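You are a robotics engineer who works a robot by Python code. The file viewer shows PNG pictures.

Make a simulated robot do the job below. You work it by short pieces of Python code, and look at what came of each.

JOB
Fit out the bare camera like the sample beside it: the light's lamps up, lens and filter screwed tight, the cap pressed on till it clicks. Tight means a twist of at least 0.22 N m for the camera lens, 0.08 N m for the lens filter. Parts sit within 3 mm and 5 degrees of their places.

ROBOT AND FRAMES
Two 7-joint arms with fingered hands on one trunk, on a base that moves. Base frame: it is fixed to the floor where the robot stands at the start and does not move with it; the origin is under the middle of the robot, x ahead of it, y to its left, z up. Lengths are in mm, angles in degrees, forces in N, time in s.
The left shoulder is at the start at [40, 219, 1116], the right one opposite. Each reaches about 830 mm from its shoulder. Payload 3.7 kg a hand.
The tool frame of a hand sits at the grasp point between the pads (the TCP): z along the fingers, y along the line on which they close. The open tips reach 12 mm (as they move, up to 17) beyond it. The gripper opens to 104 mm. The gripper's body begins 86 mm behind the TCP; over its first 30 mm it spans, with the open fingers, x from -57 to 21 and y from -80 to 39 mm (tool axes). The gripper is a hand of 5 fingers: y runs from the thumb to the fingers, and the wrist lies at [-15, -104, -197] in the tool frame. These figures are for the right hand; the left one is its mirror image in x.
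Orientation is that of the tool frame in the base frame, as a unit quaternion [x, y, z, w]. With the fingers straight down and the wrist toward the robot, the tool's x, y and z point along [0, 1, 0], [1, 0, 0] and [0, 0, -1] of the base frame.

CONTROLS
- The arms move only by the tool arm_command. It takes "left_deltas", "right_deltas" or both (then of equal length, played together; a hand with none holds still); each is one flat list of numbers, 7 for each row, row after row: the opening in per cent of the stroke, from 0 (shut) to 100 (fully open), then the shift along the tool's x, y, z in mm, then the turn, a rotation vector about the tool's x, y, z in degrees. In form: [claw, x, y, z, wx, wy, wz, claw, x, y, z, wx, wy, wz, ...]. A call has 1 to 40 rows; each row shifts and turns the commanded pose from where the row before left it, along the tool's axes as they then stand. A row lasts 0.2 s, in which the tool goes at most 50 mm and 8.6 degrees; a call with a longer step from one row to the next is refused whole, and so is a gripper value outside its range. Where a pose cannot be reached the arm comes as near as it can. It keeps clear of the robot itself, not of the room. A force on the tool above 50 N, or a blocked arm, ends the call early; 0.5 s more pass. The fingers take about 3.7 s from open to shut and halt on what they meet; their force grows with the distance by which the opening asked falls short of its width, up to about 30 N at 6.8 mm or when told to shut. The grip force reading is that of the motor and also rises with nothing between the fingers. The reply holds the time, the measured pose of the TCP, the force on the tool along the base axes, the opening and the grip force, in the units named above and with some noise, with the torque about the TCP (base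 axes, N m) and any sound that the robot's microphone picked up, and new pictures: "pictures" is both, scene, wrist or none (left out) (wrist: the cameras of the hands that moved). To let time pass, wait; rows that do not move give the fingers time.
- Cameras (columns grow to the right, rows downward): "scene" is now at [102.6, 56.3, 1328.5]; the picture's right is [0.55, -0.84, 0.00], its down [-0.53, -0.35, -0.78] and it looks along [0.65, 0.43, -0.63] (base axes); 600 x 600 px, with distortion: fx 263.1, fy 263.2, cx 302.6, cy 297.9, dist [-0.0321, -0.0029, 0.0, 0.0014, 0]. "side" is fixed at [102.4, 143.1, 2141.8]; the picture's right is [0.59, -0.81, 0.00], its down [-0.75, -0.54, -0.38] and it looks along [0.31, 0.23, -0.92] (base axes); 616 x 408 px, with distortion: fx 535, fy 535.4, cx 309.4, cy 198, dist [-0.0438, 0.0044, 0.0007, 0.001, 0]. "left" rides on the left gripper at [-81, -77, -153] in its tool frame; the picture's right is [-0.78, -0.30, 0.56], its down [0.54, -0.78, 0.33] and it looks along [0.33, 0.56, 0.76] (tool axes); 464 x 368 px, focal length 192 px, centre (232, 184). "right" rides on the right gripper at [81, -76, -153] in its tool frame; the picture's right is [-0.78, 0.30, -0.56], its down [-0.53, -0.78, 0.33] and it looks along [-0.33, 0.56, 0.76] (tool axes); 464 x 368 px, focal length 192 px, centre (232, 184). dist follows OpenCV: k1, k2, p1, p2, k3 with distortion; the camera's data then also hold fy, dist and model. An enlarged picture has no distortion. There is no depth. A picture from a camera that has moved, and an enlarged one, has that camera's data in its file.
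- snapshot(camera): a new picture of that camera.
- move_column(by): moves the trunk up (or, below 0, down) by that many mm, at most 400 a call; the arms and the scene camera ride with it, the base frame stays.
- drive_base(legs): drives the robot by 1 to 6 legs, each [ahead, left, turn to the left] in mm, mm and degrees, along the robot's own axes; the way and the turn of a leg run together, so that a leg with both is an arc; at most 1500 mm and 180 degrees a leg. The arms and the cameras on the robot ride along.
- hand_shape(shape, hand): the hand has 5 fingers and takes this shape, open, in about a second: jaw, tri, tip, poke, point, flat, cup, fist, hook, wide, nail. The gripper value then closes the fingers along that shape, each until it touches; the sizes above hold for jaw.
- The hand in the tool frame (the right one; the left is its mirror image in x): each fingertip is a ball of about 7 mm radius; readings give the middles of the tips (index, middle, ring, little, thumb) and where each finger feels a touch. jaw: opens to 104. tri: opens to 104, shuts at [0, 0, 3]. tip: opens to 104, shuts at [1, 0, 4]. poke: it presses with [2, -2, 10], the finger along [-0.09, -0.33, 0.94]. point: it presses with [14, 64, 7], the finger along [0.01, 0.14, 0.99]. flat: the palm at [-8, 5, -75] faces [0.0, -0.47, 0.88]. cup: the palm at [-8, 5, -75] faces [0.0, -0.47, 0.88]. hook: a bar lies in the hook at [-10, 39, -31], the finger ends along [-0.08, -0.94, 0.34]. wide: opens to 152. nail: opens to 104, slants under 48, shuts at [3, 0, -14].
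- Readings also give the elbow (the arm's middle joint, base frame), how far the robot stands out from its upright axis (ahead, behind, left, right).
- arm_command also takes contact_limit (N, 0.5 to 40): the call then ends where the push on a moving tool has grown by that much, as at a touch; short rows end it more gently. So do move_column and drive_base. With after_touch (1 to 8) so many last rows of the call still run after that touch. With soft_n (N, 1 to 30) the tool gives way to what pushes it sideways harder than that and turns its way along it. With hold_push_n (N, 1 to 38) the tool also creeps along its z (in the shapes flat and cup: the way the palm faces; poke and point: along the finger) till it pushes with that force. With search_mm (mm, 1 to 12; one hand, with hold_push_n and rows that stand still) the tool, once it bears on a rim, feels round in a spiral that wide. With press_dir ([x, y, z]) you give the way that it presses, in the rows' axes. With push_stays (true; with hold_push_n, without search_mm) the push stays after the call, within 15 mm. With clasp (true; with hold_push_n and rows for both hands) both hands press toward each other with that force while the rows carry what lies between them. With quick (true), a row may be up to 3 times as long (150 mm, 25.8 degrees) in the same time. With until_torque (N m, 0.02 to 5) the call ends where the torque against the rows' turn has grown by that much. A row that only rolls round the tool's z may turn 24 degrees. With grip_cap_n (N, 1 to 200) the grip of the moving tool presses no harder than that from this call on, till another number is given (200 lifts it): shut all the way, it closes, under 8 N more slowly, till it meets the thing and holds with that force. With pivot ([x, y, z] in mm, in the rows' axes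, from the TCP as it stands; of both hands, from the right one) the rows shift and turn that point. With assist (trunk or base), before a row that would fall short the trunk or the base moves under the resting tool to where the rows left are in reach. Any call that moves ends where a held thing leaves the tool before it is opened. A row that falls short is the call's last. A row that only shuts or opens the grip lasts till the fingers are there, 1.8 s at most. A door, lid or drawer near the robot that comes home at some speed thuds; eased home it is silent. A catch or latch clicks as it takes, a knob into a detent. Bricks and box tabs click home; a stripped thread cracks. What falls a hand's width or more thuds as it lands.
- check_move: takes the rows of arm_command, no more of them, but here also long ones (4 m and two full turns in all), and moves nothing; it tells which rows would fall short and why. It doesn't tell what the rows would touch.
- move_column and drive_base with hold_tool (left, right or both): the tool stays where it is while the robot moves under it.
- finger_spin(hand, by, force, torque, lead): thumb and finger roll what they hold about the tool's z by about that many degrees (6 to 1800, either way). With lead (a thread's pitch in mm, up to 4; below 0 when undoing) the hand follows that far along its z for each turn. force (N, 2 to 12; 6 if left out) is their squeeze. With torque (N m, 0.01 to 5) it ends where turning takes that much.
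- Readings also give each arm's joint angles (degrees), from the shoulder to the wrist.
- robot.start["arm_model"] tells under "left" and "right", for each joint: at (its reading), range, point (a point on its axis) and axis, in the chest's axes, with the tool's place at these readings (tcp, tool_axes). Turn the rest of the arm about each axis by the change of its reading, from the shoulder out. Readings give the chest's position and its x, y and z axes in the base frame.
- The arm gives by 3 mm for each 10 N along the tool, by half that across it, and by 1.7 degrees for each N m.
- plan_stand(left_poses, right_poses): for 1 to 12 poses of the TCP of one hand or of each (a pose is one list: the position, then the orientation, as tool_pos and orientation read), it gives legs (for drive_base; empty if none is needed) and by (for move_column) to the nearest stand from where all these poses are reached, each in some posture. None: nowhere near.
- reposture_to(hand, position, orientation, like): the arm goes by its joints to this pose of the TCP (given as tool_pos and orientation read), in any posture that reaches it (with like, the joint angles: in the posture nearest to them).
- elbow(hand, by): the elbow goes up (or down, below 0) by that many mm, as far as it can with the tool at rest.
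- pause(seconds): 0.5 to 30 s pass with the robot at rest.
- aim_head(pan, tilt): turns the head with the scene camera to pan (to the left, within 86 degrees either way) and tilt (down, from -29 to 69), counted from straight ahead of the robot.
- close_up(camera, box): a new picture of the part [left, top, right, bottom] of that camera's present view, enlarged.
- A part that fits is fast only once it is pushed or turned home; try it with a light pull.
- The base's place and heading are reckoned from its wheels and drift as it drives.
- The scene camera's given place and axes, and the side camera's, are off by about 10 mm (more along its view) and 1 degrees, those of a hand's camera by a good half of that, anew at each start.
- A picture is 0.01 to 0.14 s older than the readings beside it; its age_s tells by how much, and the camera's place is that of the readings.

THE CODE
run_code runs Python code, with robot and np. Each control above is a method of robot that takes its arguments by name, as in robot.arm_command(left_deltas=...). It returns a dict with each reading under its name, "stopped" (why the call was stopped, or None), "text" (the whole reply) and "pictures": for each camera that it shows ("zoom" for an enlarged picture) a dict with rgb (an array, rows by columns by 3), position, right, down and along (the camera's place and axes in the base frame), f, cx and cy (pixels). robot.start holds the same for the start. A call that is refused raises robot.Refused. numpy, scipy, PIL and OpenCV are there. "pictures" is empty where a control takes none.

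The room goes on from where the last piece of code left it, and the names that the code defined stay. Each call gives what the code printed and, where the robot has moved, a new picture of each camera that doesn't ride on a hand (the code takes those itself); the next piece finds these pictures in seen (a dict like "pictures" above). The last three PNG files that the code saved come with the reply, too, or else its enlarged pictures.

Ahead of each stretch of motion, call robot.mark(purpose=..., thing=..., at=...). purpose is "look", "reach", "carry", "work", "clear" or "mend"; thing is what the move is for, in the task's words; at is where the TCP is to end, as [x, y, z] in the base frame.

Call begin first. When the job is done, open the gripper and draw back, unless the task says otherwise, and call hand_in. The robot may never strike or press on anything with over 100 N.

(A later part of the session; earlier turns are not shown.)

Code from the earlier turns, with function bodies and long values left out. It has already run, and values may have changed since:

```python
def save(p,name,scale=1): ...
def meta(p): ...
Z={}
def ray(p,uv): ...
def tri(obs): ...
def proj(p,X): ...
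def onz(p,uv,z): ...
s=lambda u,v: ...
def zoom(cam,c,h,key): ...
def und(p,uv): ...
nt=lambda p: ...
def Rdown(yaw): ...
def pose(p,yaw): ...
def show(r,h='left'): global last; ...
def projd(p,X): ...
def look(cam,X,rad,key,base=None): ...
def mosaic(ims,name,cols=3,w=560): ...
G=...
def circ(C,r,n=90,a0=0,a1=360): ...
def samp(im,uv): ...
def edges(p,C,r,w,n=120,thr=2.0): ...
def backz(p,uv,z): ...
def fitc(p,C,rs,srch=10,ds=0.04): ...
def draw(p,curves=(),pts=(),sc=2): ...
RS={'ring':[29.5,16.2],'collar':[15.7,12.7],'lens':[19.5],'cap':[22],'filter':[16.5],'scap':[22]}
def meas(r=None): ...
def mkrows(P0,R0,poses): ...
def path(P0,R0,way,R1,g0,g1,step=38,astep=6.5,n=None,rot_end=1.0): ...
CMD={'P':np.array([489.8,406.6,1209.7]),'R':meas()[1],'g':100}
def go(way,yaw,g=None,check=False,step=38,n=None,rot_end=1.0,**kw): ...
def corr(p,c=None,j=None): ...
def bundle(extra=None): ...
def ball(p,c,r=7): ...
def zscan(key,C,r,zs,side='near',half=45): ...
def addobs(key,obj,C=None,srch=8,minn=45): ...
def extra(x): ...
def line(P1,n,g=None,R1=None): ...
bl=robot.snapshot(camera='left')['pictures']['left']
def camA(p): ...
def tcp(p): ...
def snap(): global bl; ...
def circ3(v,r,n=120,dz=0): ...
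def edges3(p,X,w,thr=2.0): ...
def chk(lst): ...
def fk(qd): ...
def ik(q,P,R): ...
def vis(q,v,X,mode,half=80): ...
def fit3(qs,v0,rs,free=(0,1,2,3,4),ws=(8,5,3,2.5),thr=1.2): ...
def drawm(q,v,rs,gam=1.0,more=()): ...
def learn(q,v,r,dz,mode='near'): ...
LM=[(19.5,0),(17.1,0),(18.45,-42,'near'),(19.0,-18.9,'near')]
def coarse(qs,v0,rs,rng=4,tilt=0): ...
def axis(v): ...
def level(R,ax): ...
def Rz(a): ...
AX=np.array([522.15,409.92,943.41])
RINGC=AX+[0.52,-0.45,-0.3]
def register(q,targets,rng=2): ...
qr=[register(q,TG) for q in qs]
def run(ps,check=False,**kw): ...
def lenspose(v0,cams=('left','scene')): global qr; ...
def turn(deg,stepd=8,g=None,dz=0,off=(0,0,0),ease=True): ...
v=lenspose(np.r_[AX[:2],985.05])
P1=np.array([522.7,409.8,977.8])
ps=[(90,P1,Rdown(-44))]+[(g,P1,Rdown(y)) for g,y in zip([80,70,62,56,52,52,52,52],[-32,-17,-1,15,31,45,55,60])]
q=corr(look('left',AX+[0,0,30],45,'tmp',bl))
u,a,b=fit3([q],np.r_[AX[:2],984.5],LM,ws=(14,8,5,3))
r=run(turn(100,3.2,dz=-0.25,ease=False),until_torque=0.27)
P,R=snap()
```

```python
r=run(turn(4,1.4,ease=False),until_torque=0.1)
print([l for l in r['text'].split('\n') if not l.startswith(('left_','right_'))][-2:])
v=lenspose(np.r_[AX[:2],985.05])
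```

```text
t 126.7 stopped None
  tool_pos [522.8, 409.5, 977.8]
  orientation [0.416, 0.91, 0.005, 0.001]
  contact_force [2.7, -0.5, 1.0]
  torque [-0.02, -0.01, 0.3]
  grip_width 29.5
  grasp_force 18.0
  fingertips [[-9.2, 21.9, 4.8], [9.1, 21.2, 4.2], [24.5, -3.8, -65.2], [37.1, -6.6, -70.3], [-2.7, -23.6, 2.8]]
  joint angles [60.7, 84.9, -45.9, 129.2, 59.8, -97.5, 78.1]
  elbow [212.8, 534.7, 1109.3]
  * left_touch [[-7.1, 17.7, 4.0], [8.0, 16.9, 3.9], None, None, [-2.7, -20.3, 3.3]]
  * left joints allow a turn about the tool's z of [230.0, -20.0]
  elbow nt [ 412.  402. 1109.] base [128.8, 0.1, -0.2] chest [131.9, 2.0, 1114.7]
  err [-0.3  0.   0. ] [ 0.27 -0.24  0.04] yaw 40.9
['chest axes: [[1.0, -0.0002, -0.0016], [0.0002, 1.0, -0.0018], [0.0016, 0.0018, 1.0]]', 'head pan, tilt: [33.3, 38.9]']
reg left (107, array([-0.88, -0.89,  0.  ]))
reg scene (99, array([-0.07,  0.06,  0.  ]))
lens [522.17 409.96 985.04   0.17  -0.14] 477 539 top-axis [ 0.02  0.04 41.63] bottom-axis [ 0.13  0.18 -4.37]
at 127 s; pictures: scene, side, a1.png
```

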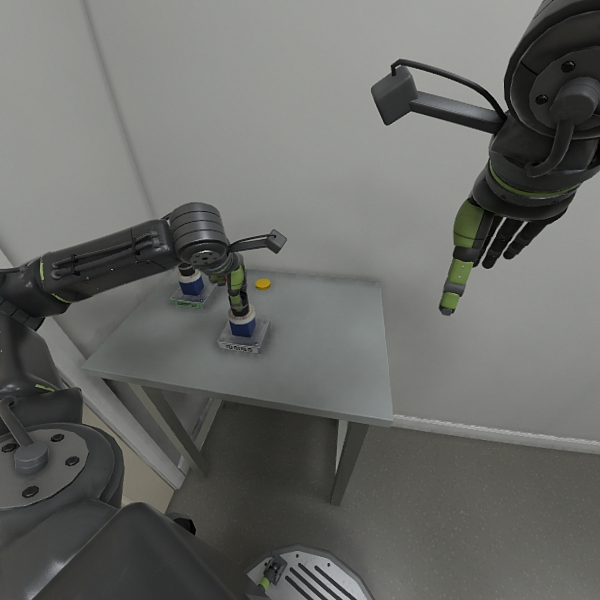

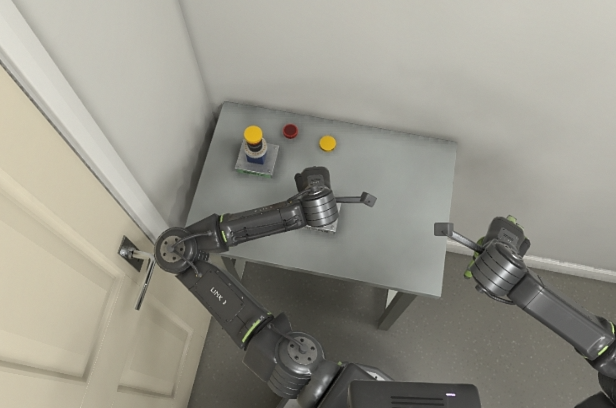

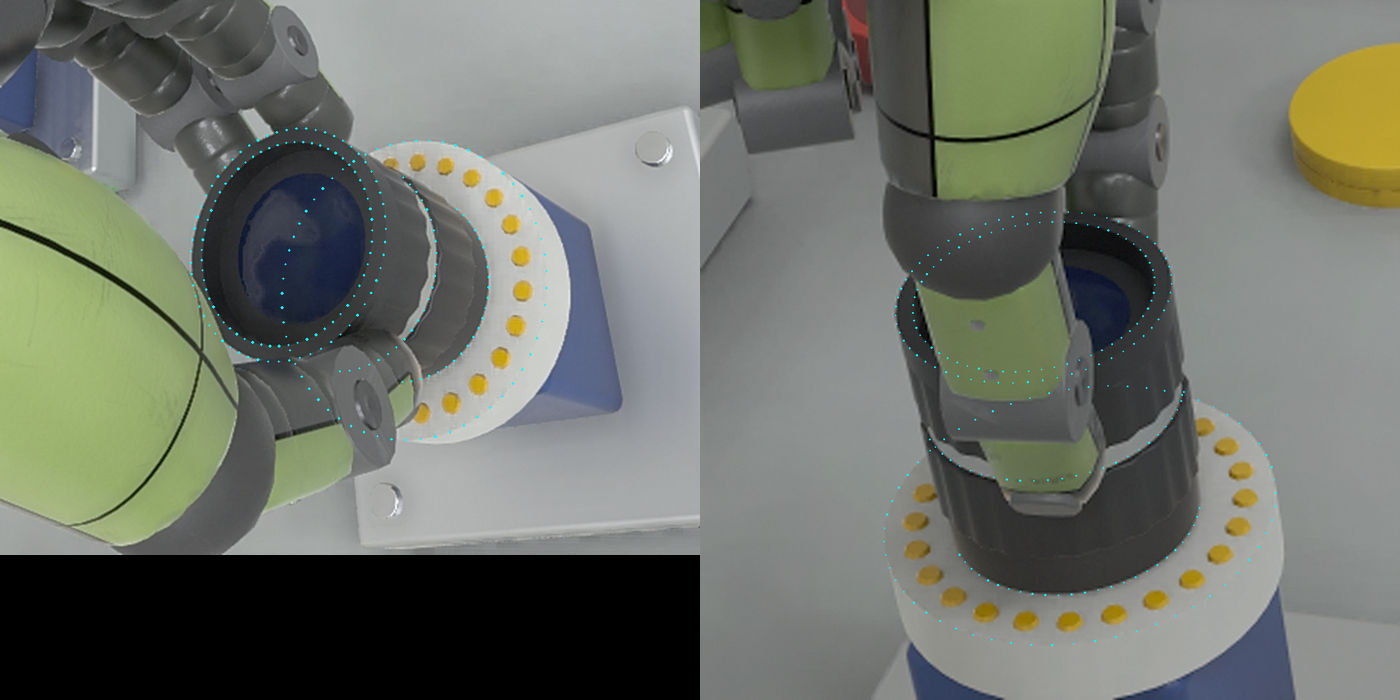

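```python
q=corr(Z['sd_parts'])
for uv in [s(480,17),s(700,55),s(900,92)]: print('edge',nt(onz(q,uv,860.6)))
for uv in [s(480,12),s(700,49),s(900,86)]: print('wall',nt(onz(q,uv,860.6)))
q=corr(dict(robot.snapshot(camera='side')['pictures']['side'],cam='side'))
for uv in [(500,258),(600,274)]: print('skirting foot',nt(onz(q,und(q,uv),0)))
print('filter',nt(G['filter']),'cap',nt(G['cap']))
for o in ['filter','cap','scap']:
    q=corr(look('side',G[o],45,'tmp')); C,rs,E=fitc(q,G[o],RS[o],6); print(o,(C-G[o]).round(1),[len(e) for e in E])
P0=CMD['P'].copy(); R0=CMD['R']
psA=[(56,P0+[0,0,6],R0),(56,P0+[0,0,18],R0)]
psA+=path(psA[-1][1],R0,[P0+[3,3,62],[590,490,1025],[630,545,985]],Rdown(68),56,80)
psB=path(psA[-1][1],psA[-1][2],[[671,612,945],[671,612,897]],Rdown(78),100,56)
qj=np.array(last['left_joint angles'])
for g,P_,R_ in psA+psB:
    qj=ik(qj,P_,R_); pts=fk(qj)[2]; print(P_.round(),qj.round(),pts[3].round(),nt(pts[3]),pts[5].round())
run(psA+psB,check=True)
```

```text
edge [929. 205. 861.]
edge [930. 133. 861.]
edge [929.  67. 861.]
wall [931. 205. 861.]
wall [932. 133. 861.]
wall [932.  67. 861.]
skirting foot [ 939. -567.    0.]
skirting foot [ 955. -985.    0.]
filter [863. 286. 876.] cap [848. 180. 870.]
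filter [-0.1 -0.   0. ] [120]
cap [0.1 0.1 0. ] [120]
scap [-0.   0.1  0. ] [118]
[523. 410. 984.] [ 61.  85. -46. 128.  61. -98.  77.] [ 215.  533. 1108.] [ 414.  400. 1108.] [ 434.  352. 1181.]
[523. 410. 996.] [  63.   84.  -44.  128.   62. -100.   76.] [ 219.  533. 1108.] [ 417.  398. 1108.] [ 434.  352. 1193.]
[ 528.  416. 1012.] [  65.   82.  -43.  125.   62. -105.   76.] [ 232.  531. 1105.] [ 428.  390. 1105.] [ 442.  354. 1209.]
[ 544.  435. 1022.] [  67.   79.  -43.  119.   59. -107.   74.] [ 246.  527. 1101.] [ 439.  382. 1101.] [ 462.  368. 1219.]
[ 565.  460. 1022.] [  68.   76.  -44.  112.   55. -107.   72.] [ 259.  524. 1096.] [ 450.  373. 1096.] [ 488.  387. 1219.]
[ 586.  487. 1015.] [  69.   73.  -46.  104.   51. -107.   72.] [ 273.  519. 1092.] [ 460.  363. 1092.] [ 517.  408. 1212.]
[ 605.  512. 1005.] [  69.   71.  -47.   97.   47. -105.   71.] [ 287.  513. 1087.] [ 471.  352. 1087.] [ 542.  427. 1202.]
[620. 532. 994.] [  69.   68.  -48.   90.   44. -104.   71.] [ 298.  508. 1083.] [ 479.  343. 1083.] [ 563.  443. 1191.]
[630. 545. 985.] [  70.   67.  -49.   86.   42. -102.   71.] [ 307.  504. 1080.] [ 485.  336. 1080.] [ 577.  454. 1182.]
[638. 559. 976.] [  70.   65.  -50.   82.   41. -100.   71.] [ 312.  501. 1078.] [ 489.  330. 1078.] [ 588.  466. 1173.]
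[651. 579. 961.] [ 70.  63. -51.  75.  39. -97.  70.] [ 323.  495. 1074.] [ 496.  321. 1074.] [ 604.  484. 1158.]
[662. 598. 939.] [ 70.  60. -52.  67.  37. -93.  70.] [ 335.  487. 1069.] [ 504.  309. 1069.] [ 620.  502. 1136.]
[670. 610. 915.] [ 69.  58. -52.  61.  35. -90.  71.] [ 343.  480. 1062.] [ 509.  299. 1062.] [ 631.  511. 1112.]
[671. 612. 897.] [ 67.  57. -53.  59.  35. -88.  72.] [ 346.  477. 1056.] [ 510.  295. 1056.] [ 635.  513. 1094.]
14 every row is in reach
left fingertips at the last pose, as now bent (base frame): [[685.0, 631.0, 894.0], [667.0, 634.0, 894.0], [646.0, 613.0, 963.0], [634.0, 614.0, 969.0], [670.0, 588.0, 895.0]]
at 127 s; pictures: scene, side, 275_zoom.png, 277_zoom.png, 279_zoom.png
```

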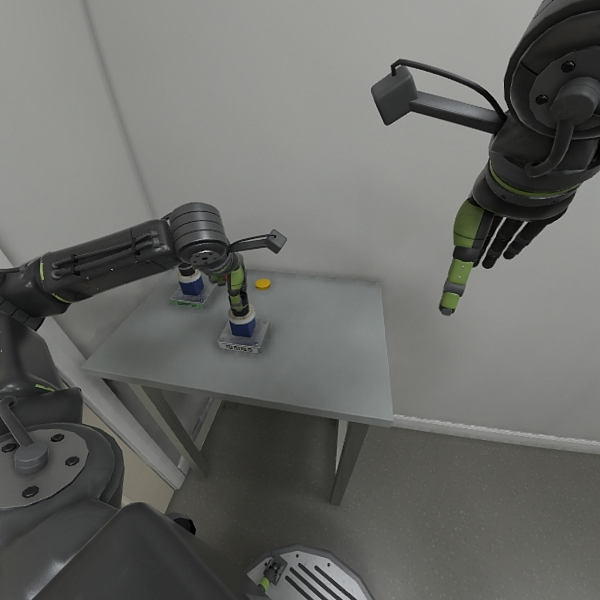

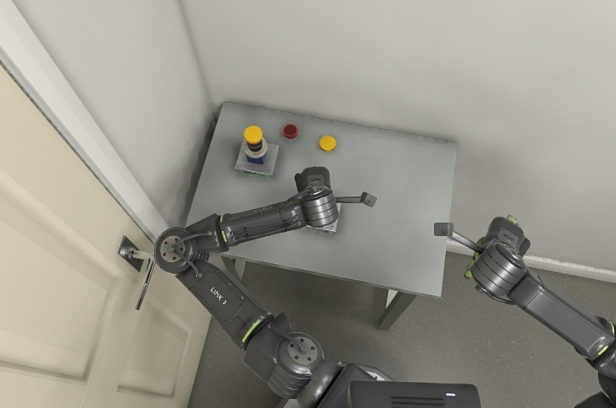

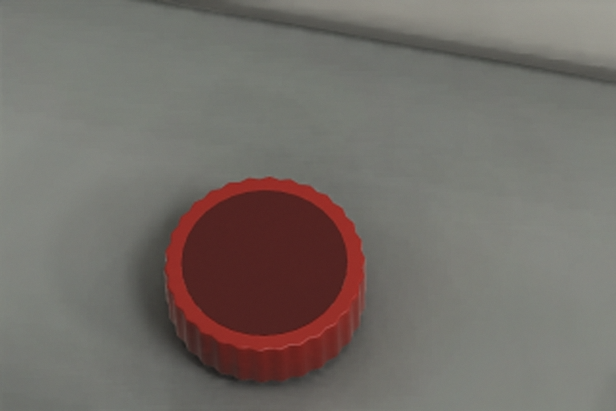

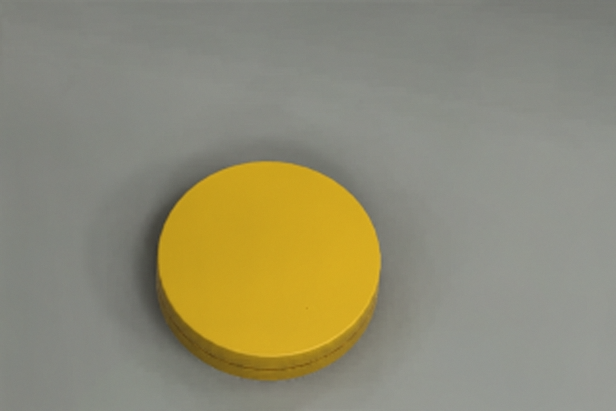

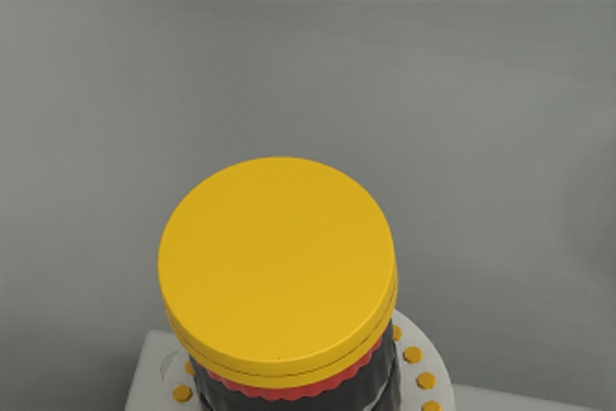

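```python
robot.mark(purpose='clear',thing='camera lens',at=[523,410,1000])
r=run([(52,CMD['P'],CMD['R'])])
robot.mark(purpose='reach',thing='lens filter',at=[672,612,874.5])
r=run(psA)
r=robot.hand_shape(shape='tip',hand='left'); show(r); CMD['g']=100
```

```text
t 128.2 stopped None
  tool_pos [522.0, 409.0, 977.5]
  orientation [0.42, 0.908, 0.004, 0.001]
  contact_force [0.2, 0.4, -0.5]
  torque [0.04, 0.01, 0.0]
  grip_width 54.0
  grasp_force 0.1
  fingertips [[-8.2, 34.2, 3.2], [7.8, 33.7, 3.6], [24.9, -6.3, -56.7], [36.4, -7.3, -64.3], [0.4, -34.7, 2.4]]
  joint angles [60.8, 85.0, -45.9, 129.2, 59.9, -97.1, 77.6]
  elbow [211.2, 533.5, 1106.4]
  * left_mean force [0.53, -0.21, 0.06]
  * right_mean force [-0.01, 0.04, 0.09]
  * left joints allow a turn about the tool's z of [230.0, -20.0]
  elbow nt [ 410.  401. 1106.] base [128.7, 0.1, -0.2] chest [131.3, 2.3, 1114.6]
  err [-1.1 -0.5 -0.3] [ 0.16 -0.19 -0.47] yaw 40.4
t 130.7 stopped None
  tool_pos [630.3, 545.0, 985.3]
  orientation [0.194, 0.981, 0.0, 0.0]
  contact_force [-0.2, 0.5, -0.5]
  torque [-0.01, 0.01, -0.01]
  grip_width 83.0
  grasp_force 0.0
  fingertips [[-9.5, 48.3, 3.5], [8.0, 48.1, 3.8], [25.0, -7.0, -54.8], [35.8, -9.6, -61.8], [0.1, -49.7, 2.9]]
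  joint angles [68.5, 65.9, -46.6, 86.5, 41.0, -103.8, 70.5]
  elbow [306.9, 502.4, 1075.7]
  * left joints allow a turn about the tool's z of [130.0, -80.0]
  elbow nt [ 485.  334. 1076.] base [128.7, 0.1, -0.2] chest [131.8, 2.4, 1114.6]
  err [0.3 0.  0.3] [ 0.    0.   -0.37] yaw 67.6
t 131.6 stopped None
  tool_pos [630.8, 544.7, 985.2]
  orientation [0.194, 0.981, 0.001, 0.0]
  contact_force [-0.2, 0.1, -0.5]
  torque [0.02, 0.03, 0.04]
  grip_width 99.0
  grasp_force 0.1
  fingertips [[0.1, 58.9, 2.3], [9.8, -3.7, -42.3], [25.0, -7.0, -54.8], [35.8, -9.6, -61.8], [-0.4, -59.5, 1.0]]
  joint angles [68.5, 65.8, -46.7, 86.5, 41.0, -103.8, 70.5]
  elbow [306.9, 502.4, 1075.7]
  elbow nt [ 485.  334. 1076.] base [128.8, 0.1, -0.2] chest [132.1, 2.5, 1114.6]
at 132 s; pictures: scene, side
```

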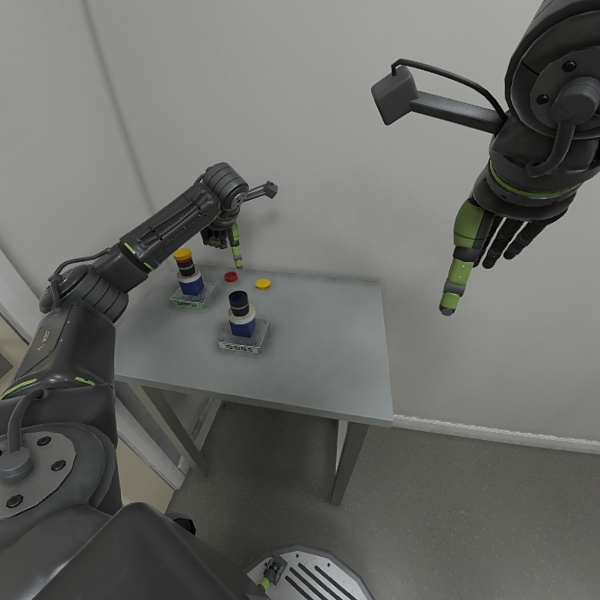

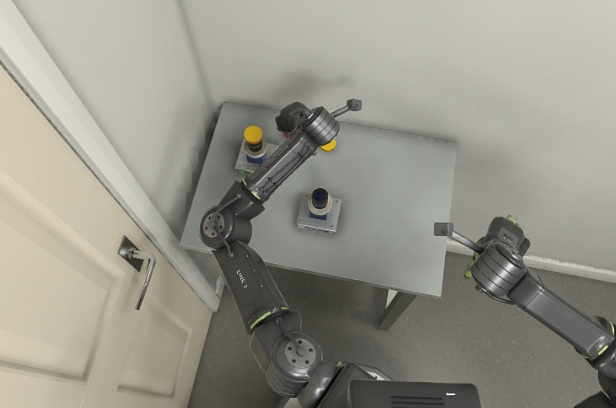

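```python
r=go([[671,612,945],[671.5,612.3,896]],78,56,n=7); P,R=snap()
q=corr(look('left',G['filter'],48,'F1',bl)); C,rs,E=fitc(q,G['filter'],RS['filter'],8); print(C,rs,[len(e) for e in E],R.T@(C-P))
u,a,b=fit3([q],C,[(16.55,0)],free=(0,1,2)); print(u,a,b,R.T@(u[:3]-P))
print(learn(q,np.r_[C,0,0],19.6,0,'all'),learn(q,np.r_[C,0,0],19.6,-13))
mosaic([draw(q,pts=E),look('scene',G['filter']+[0,0,40],90,'tmp'),look('side',G['filter']+[0,0,40],90,'tmp')],'a1.png',w=620)
```

```text
t 133.6 stopped None
  tool_pos [672.7, 611.7, 897.7]
  orientation [0.11, 0.994, -0.001, -0.001]
  contact_force [-1.0, -0.3, -0.4]
  torque [-0.03, -0.01, 0.01]
  grip_width 57.5
  grasp_force 0.1
  fingertips [[0.7, 35.5, 3.9], [9.0, -4.0, -47.2], [25.3, -6.5, -55.6], [37.3, -8.0, -62.0], [-0.3, -37.4, 2.7]]
  joint angles [67.1, 57.2, -51.3, 60.3, 34.2, -88.9, 71.6]
  elbow [346.8, 476.4, 1052.3]
  * left joints allow a turn about the tool's z of [100.0, -40.0]
  elbow nt [ 511.  294. 1052.] base [128.7, 0.1, -0.2] chest [130.5, 3.2, 1114.3]
  err [ 1.2 -0.6  1.7] [-0.1   0.13 -0.63] yaw 77.4
TCP by cam [672.7 611.8 897.6] cmd [671.5 612.3 896. ] rot err [-0.12  0.17 -0.69]
[671.44 610.68 876.32] [16.57] [120] [ 0.97 -1.34 21.27]
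[671.51 610.55 876.56   0.     0.  ] 120 120 [ 0.88 -1.45 21.04]
(array([19.62, -0.31]), 75) (array([ 19.98, -12.39]), 41)
at 134 s; pictures: scene, side, a1.png
```

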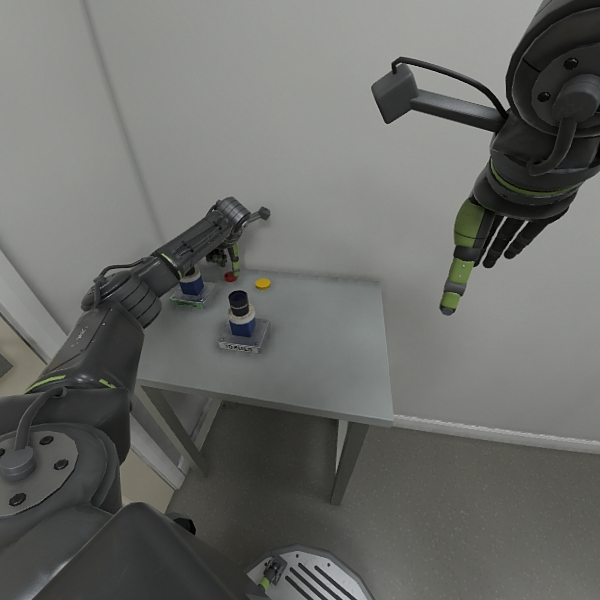

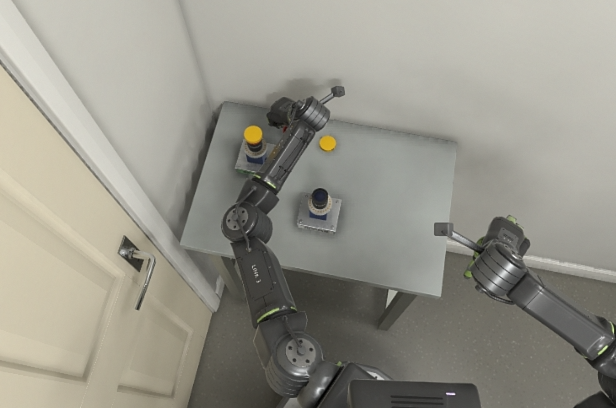

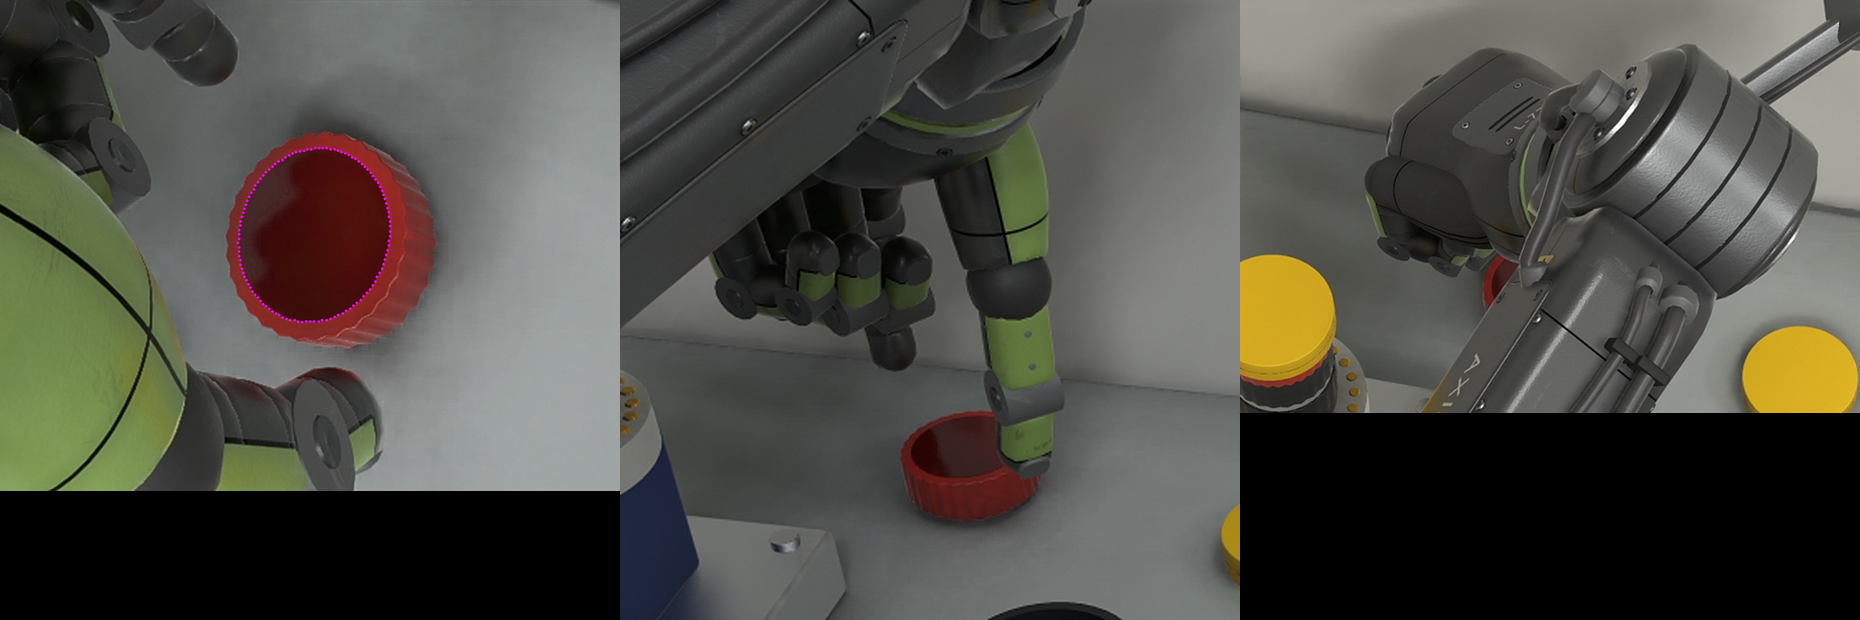

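```python
P1=CMD['P']+CMD['R']@[1.2,-0.8,22.9]
r=run(path(CMD['P'],CMD['R'],[P1],CMD['R'],56,48,n=4)); P,R=snap()
q=corr(look('left',G['filter'],45,'F2',bl)); C,rs,E=fitc(q,G['filter'],RS['filter'],8)
u,a,b=fit3([q],C,[(16.55,0)],free=(0,1,2)); d=R.T@(u[:3]-P); print(u,a,b,d)
FM=[(16.55,0),(19.7,-12.8,'near')]
if a>60 and abs(d[0]+.3)<1.2 and abs(d[1])<3:
    r=run([(0,CMD['P'],CMD['R'])],grip_cap_n=10); P,R=snap()
    q=corr(look('left',G['filter'],45,'F3',bl)); C,rs,E=fitc(q,u[:3],RS['filter'],6)
    v,a,b=fit3([q],C,FM); print(v,a,b,R.T@(v[:3]-P))
    mosaic([drawm(q,v,FM),look('scene',G['filter'],55,'tmp')],'a1.png',w=700)
```

```text
t 135.1 stopped None
  tool_pos [670.2, 612.1, 874.1]
  orientation [0.11, 0.994, -0.001, -0.002]
  contact_force [0.2, 0.5, 0.1]
  torque [-0.05, -0.02, -0.01]
  grip_width 49.4
  grasp_force 0.1
  fingertips [[0.2, 32.0, 4.3], [9.0, -4.0, -47.2], [25.0, -7.1, -54.4], [35.4, -9.0, -61.3], [-0.4, -33.2, 3.2]]
  joint angles [64.1, 57.0, -51.2, 60.1, 34.1, -86.5, 73.3]
  elbow [341.9, 479.8, 1046.7]
  * left joints allow a turn about the tool's z of [100.0, -40.0]
  elbow nt [ 507.  299. 1047.] base [128.7, 0.1, -0.2] chest [130.5, 3.2, 1114.3]
  err [0.  0.3 1. ] [-0.09  0.24 -0.63] yaw 77.4
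TCP by cam [671.4 611.3 872.5] cmd [670.2 611.8 873.1] rot err [-0.09  0.14 -0.58]
[671.19 610.55 875.36   0.     0.  ] 120 120 [ 0.09 -0.77 -2.84]
t 136.6 stopped None
  tool_pos [671.9, 611.6, 874.2]
  orientation [0.11, 0.994, -0.001, -0.002]
  contact_force [0.5, 0.3, -0.1]
  torque [-0.01, 0.04, 0.01]
  grip_width 35.5
  grasp_force 9.5
  fingertips [[-0.3, 24.1, 3.8], [8.9, -4.2, -53.4], [24.1, -7.3, -60.1], [35.8, -8.0, -66.0], [-0.3, -25.6, 3.2]]
  joint angles [64.0, 57.2, -51.2, 60.4, 34.1, -86.6, 73.4]
  elbow [338.0, 476.8, 1045.5]
  * left_mean force [0.01, -0.16, -0.11]
  * left_touch [[0.3, 19.3, 4.0], None, None, None, [-0.1, -19.9, 2.6]]
  * right_mean force [-0.01, 0.14, -0.02]
  * left joints allow a turn about the tool's z of [100.0, -40.0]
  elbow nt [ 503.  298. 1046.] base [128.7, 0.1, -0.2] chest [130.5, 3.3, 1114.3]
  err [ 1.7 -0.2  1.1] [-0.09  0.24 -0.63] yaw 77.4
TCP by cam [670.7 611.5 873.6] cmd [670.2 611.8 873.1] rot err [-0.03  0.23 -0.62]
[670.67 610.1  876.78  -0.49   0.71] 153 162 [-0.28 -1.35 -3.16]
at 137 s; pictures: scene, side, a1.png
```

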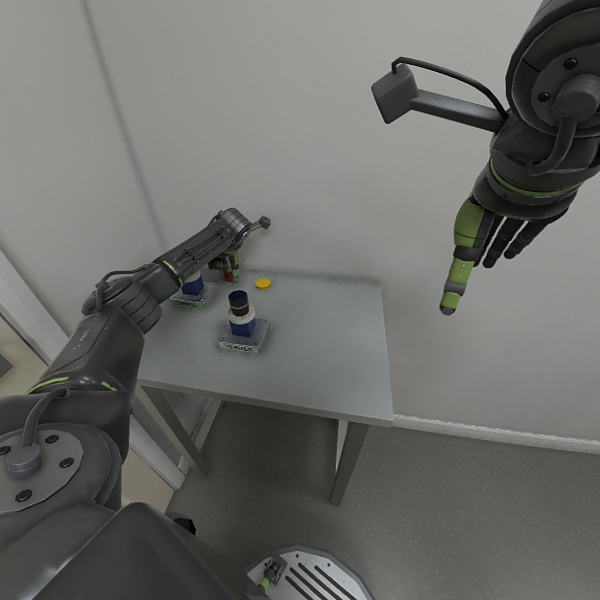

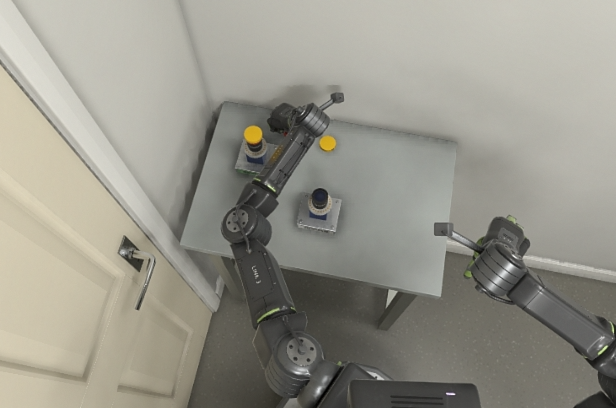

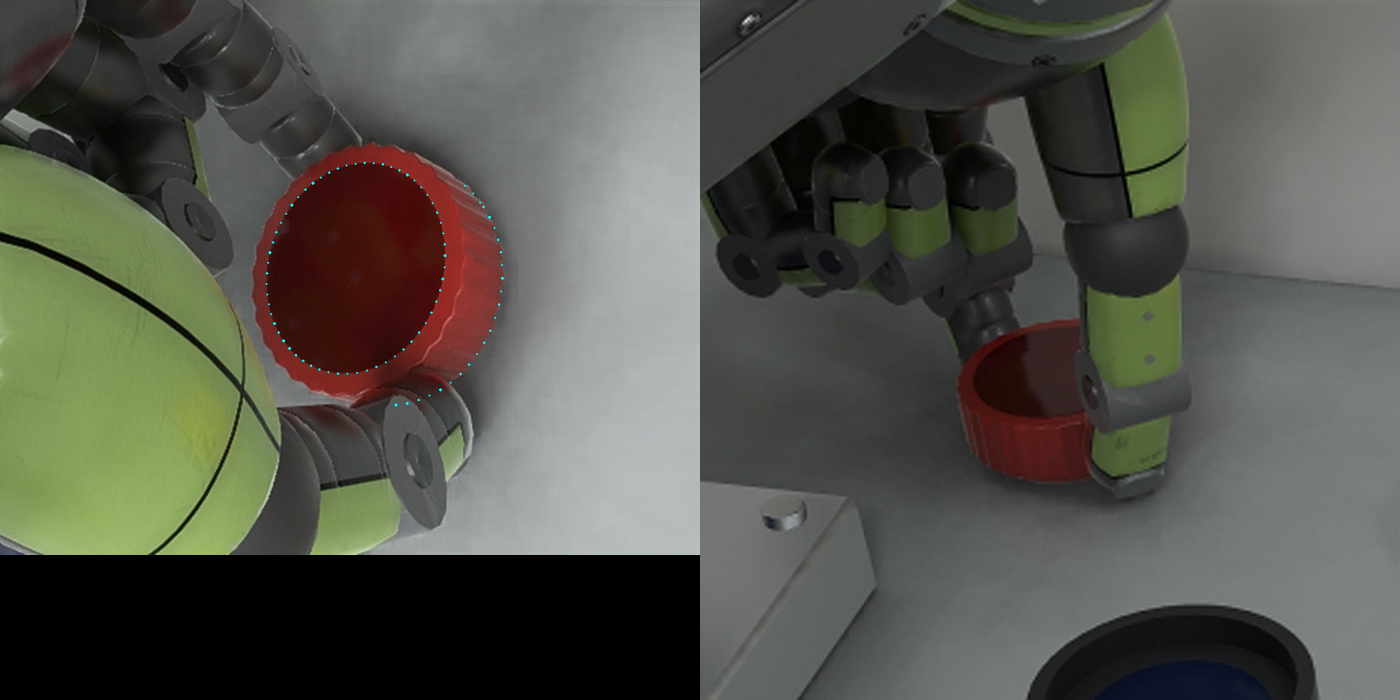

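```python
filt_t=np.array([-0.3,-0.4,-2.8]); LT=np.array([522.2,410.03,985.04])
R1=Rdown(35); P1=LT+[-0.3,0.2,15.7+8]-R1@filt_t; P0=CMD['P']
robot.mark(purpose='carry',thing='lens filter',at=[522,410,997])
ps=[(0,P0+[0,0,5],CMD['R'])]
ps+=path(ps[-1][1],CMD['R'],[P0+[0,0,110],[600,480,1060],P1+[3,3,30],P1],R1,0,0,step=36)
r=run(ps); P,R=snap()
TG2=[(RINGC,[(29.07,0,'near'),(29.07,-12,'near')]),(LT,[(19.5,0,'near'),(18.45,-42,'near'),(19.0,-18.9,'near')])]
def partpose(v0,M,h,TG_,ref,cams=('left','scene'),zc=20):
    global qr
    qr=[register(corr(look(c,AX+[0,0,zc],55,'H'+c)),TG_) for c in cams]
    v,a,b=coarse(qr[:1],v0,M[:1],rng=2)
    v,a,b=fit3(qr,v,M,ws=(12,8,5,3,2.5)); print('part',v,a,b,'top-ref',v[:3]-ref,'bottom-ref',v[:3]-h*axis(v)-ref)
    mosaic([drawm(q,v,M,.7,[circ(RINGC,29.07,60),circ(LT,19.5,40)]) for q in qr],'a1.png',w=700); return v
v=partpose(P+R@filt_t,FM,15.7,TG2,LT,zc=35)
print(fit3(qr[:1],v,FM[:1]))
```

```text
t 139.9 stopped None
  tool_pos [520.5, 410.9, 1006.9]
  orientation [0.466, 0.885, 0.001, -0.001]
  contact_force [-1.2, 0.6, -1.2]
  torque [0.0, 0.0, -0.01]
  grip_width 35.3
  grasp_force 10.0
  fingertips [[-0.3, 24.1, 3.8], [9.9, -2.5, -59.0], [24.9, -3.9, -65.8], [37.5, -4.7, -70.4], [-0.3, -25.6, 3.2]]
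  joint angles [63.7, 85.9, -42.1, 127.6, 65.6, -97.2, 69.0]
  elbow [206.4, 532.5, 1113.5]
  * left_touch [[1.3, 18.9, 3.7], None, None, None, [0.4, -20.3, 3.1]]
  * left joints allow a turn about the tool's z of [140.0, -20.0]
  elbow nt [ 405.  403. 1114.] base [128.7, 0.1, -0.2] chest [131.6, 2.1, 1114.0]
  err [-1.6  0.2  1. ] [ 0.15  0.05 -0.54] yaw 34.5
TCP by cam [ 521.4  409.7 1008.7] cmd [ 522.1  410.7 1005.9] rot err [ 0.2  -0.02 -0.66]
reg left (189, array([ 0.2 , -0.94,  0.  ]))
reg scene (166, array([-0.08, -0.13,  0.  ]))
part [ 520.25  409.89 1011.59    0.25    0.24] 229 271 top-ref [-1.95 -0.14 26.55] bottom-ref [-2.02 -0.07 10.85]
(array([ 520.3 ,  410.03, 1011.4 ,    0.62,    0.37]), 120, 120)
at 140 s; pictures: scene, side, a1.png
```

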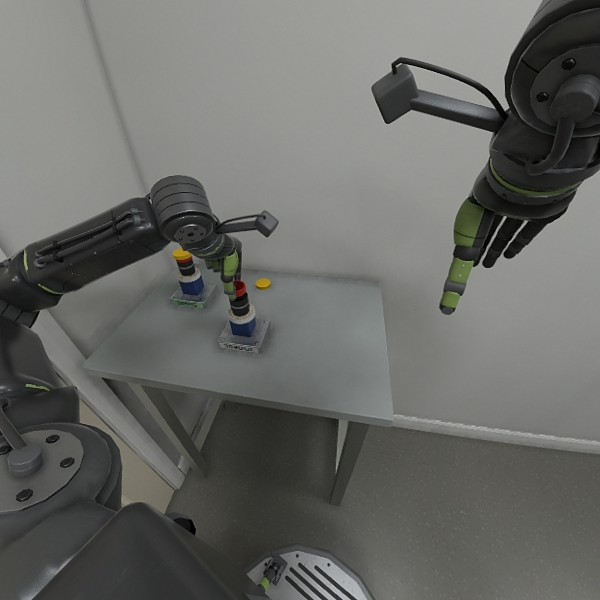

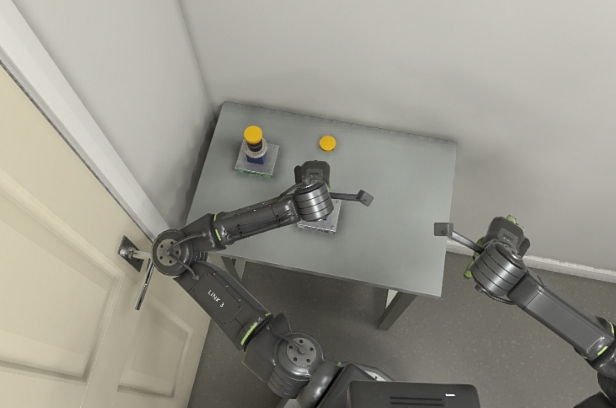

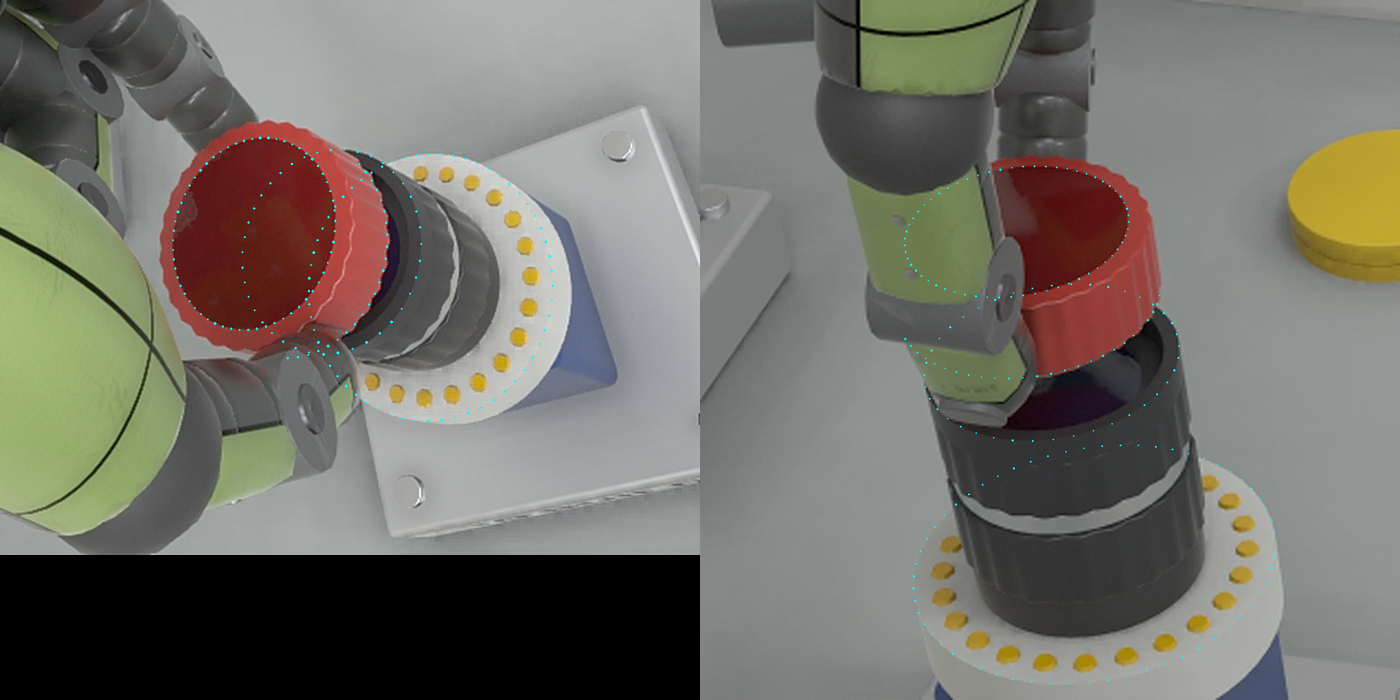

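```python
CMD['P']=np.array([520.8,410.4,1008.3]); P0=CMD['P'].copy(); R0=CMD['R']
ps=[(0,P0+[2.0*min(1,d/5),0.1*min(1,d/5),-d],R0) for d in [2.5,5,7.5,9.5,10.7,11.7,12.7,13.7,14.7,15.5]]
r=run(ps,contact_limit=2.2); P,R=snap()
TG3=[(RINGC,[(29.07,0,'near'),(29.07,-12,'near')]),(LT,[(18.45,-42,'near'),(19.0,-18.9,'near')])]
v=partpose(np.r_[LT[:2],P[2]+2.9],FM,15.7,TG3,LT,zc=30)
```

```text
t 141.5 stopped stopped in row 5 (left hand): the force on the tool changed by as much as was asked; the commanded pose now lies on the row's line, as far along as the tool got
  tool_pos [524.8, 412.6, 999.6]
  orientation [0.467, 0.884, 0.001, 0.0]
  contact_force [0.1, 0.8, -0.4]
  torque [0.04, -0.01, 0.04]
  grip_width 34.4
  grasp_force 9.5
  fingertips [[-0.3, 23.1, 3.9], [9.9, -2.5, -59.0], [24.9, -3.9, -65.8], [37.5, -4.7, -70.4], [1.0, -26.4, 3.4]]
  joint angles [62.3, 86.4, -42.9, 127.5, 64.5, -95.2, 69.3]
  elbow [209.2, 535.3, 1112.4]
  * left_touch [[-0.4, 18.9, 3.6], None, None, None, [0.9, -20.3, 2.7]]
  * left joints allow a turn about the tool's z of [150.0, -20.0]
  * stopped in row 5 (left hand) the force on the tool changed by as much as was asked; the commanded pose now lies on the row's line, as far along as the tool got
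  elbow nt [ 409.  404. 1112.] base [128.7, 0.1, -0.2] chest [131.3, 2.1, 1114.0]
  err [2.  2.1 6.8] [ 0.1  -0.05 -0.69] yaw 34.3
TCP by cam [524.3 411.9 998.4] cmd [524.8 412.6 999.6] rot err [ 0.15 -0.11 -0.61]
reg left (150, array([ 0.67, -1.25,  0.  ]))
reg scene (125, array([-0.1 , -0.08,  0.  ]))
part [ 522.48  409.85 1002.55   -1.49   -0.25] 225 266 top-ref [ 0.28 -0.18 17.51] bottom-ref [ 0.35 -0.59  1.81]
at 141 s; pictures: scene, side, a1.png
```

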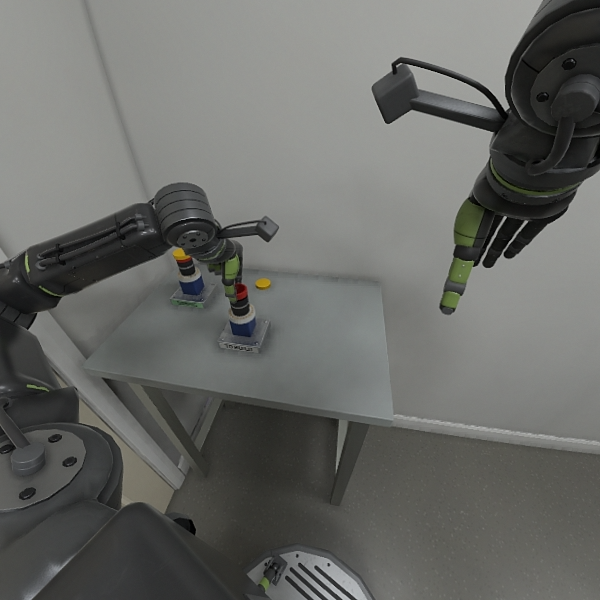

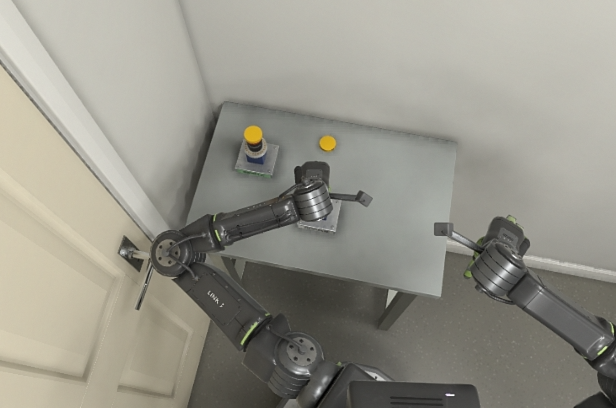

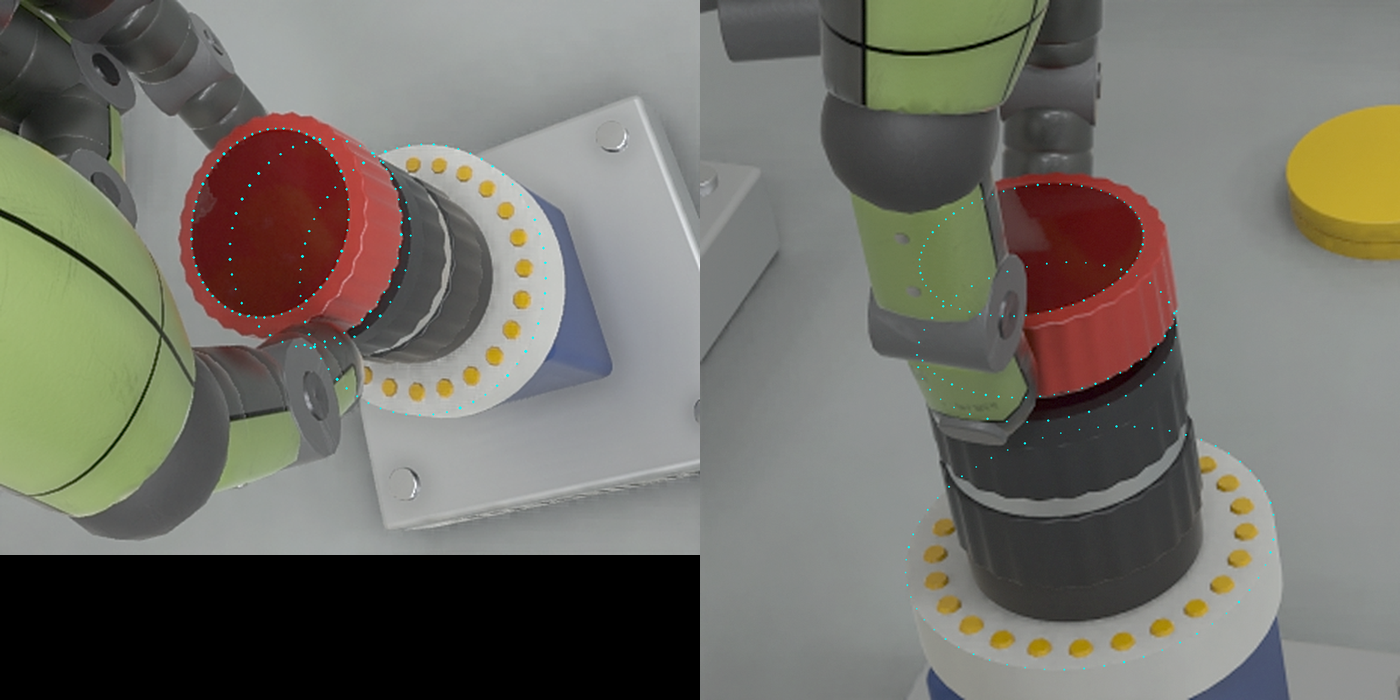

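```python
P,R=snap()
q=corr(look('left',LT+[0,0,10],36,'tmp',bl)); C,rs,E=fitc(q,P+R@filt_t,RS['filter'],6)
u,a,b=fit3([q],C,FM[:1]); print(u,a,b,R.T@(u[:3]-P))
u,a,b=fit3([q],u,FM); print(u,a,b,R.T@(u[:3]-P))
w,a,b=fit3([q],LT+[.6,-1.2,0],[(19.5,0,'near'),(18.45,-42,'near'),(19.0,-18.9,'near')],free=(0,1,2)); print(w,a,b,R.T@(w[:3]-P))
q2=corr(look('scene',LT+[0,0,6],30,'tmp'))
mosaic([drawm(q,u,[],.6),drawm(q2,u,[],.6)],'a1.png',w=850)
```

```text
TCP by cam [524.3 411.9 998.4] cmd [524.8 412.6 999.6] rot err [ 0.15 -0.11 -0.61]
[ 523.35  409.56 1001.03   -0.42    0.18] 120 120 [-1.37 -2.05 -2.62]
[ 523.32  409.35 1001.32   -0.68    0.29] 139 158 [-1.52 -2.19 -2.92]
[522.94 409.39 983.65   0.     0.  ] 121 134 [-1.3  -2.53 14.76]
at 141 s; pictures: a1.png
```

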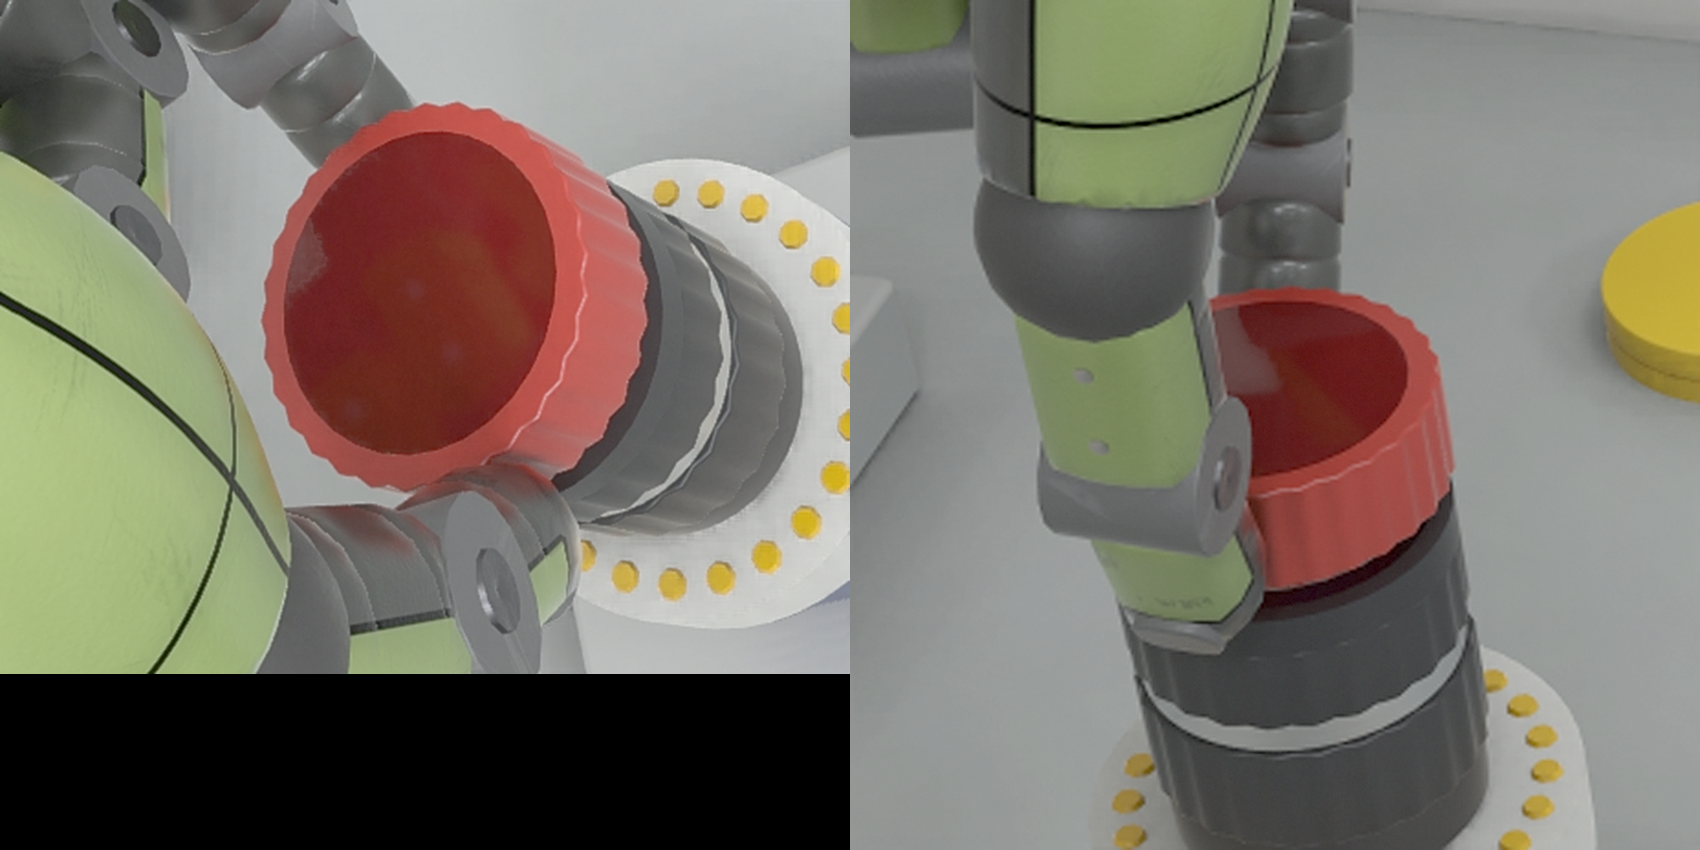

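```python
CMD['P']=np.array([524.3,412.0,999.3]); P0=CMD['P'].copy(); R0=CMD['R']; dl=R0@[-1.1,-1.3,0]
ps=[(0,P0+dl+[0,0,-d],R0) for d in [0.5,1.2,1.9,2.6,3.3,4.0,4.7,5.4]]
r=run(ps,contact_limit=3.5); P,R=snap()
def inhand(M,lensonly=False):
    P,R=snap()
    q=corr(look('left',LT+[0,0,8],40,'tmp',bl)); C,rs,E=fitc(q,P+R@filt_t,RS['filter'],6)
    u,a,b=fit3([q],C,FM[:1]); print('filter',u,a,b,R.T@(u[:3]-P))
    w,a,b=coarse([q],LT-[0,0,.7],[(18.45,-42,'near'),(19.0,-18.9,'near')],rng=2)
    w,a,b=fit3([q],w,[(18.45,-42,'near'),(19.0,-18.9,'near')],free=(0,1,2)); print('lens',w,a,b,R.T@(w[:3]-P),'diff',u[:3]-w[:3])
inhand(FM)
v=partpose(np.r_[LT[:2],P[2]+3.4],FM,15.7,TG3,LT,zc=30)
```

```text
t 143.3 stopped stopped in row 7 (left hand): the force on the tool changed by as much as was asked; the commanded pose now lies on the row's line, as far along as the tool got
  tool_pos [523.0, 411.1, 996.5]
  orientation [0.467, 0.884, 0.001, 0.0]
  contact_force [-0.4, 2.4, 0.9]
  torque [-0.02, 0.01, 0.0]
  grip_width 34.6
  grasp_force 9.1
  fingertips [[-0.3, 23.1, 3.9], [9.9, -2.5, -59.0], [24.7, -3.3, -64.4], [37.2, -5.3, -70.0], [0.1, -25.9, 2.6]]
  joint angles [62.0, 86.4, -43.0, 127.9, 64.3, -95.1, 69.7]
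  elbow [209.2, 535.3, 1112.4]
  * left_touch [[0.0, 19.4, 3.6], None, None, None, [-0.3, -19.5, 3.4]]
  * left joints allow a turn about the tool's z of [220.0, -20.0]
  * stopped in row 7 (left hand) the force on the tool changed by as much as was asked; the commanded pose now lies on the row's line, as far along as the tool got
  elbow nt [ 409.  404. 1112.] base [128.7, 0.1, -0.2] chest [131.1, 2.5, 1114.0]
  err [-0.9  0.7  2.6] [ 0.1  -0.05 -0.69] yaw 34.3
TCP by cam [521.8 411.4 995.5] cmd [523.  411.1 996.5] rot err [ 0.07 -0.05 -0.53]
TCP by cam [521.8 411.4 995.5] cmd [523.  411.1 996.5] rot err [ 0.07 -0.05 -0.53]
filter [521.25 409.65 998.56   0.22  -0.08] 120 120 [-1.12 -1.38 -3.02]
lens [521.15 409.45 984.3    0.     0.  ] 86 88 [-1.24 -1.6  11.24] diff [ 0.1   0.2  14.26]
reg left (148, array([-1.13, -0.91,  0.  ]))
reg scene (131, array([-0.07,  0.13,  0.  ]))
part [ 522.14  409.43 1000.4    -1.12   -0.81] 217 274 top-ref [-0.06 -0.6  15.36] bottom-ref [ 0.16 -0.9  -0.33]
at 143 s; pictures: scene, side, a1.png
```

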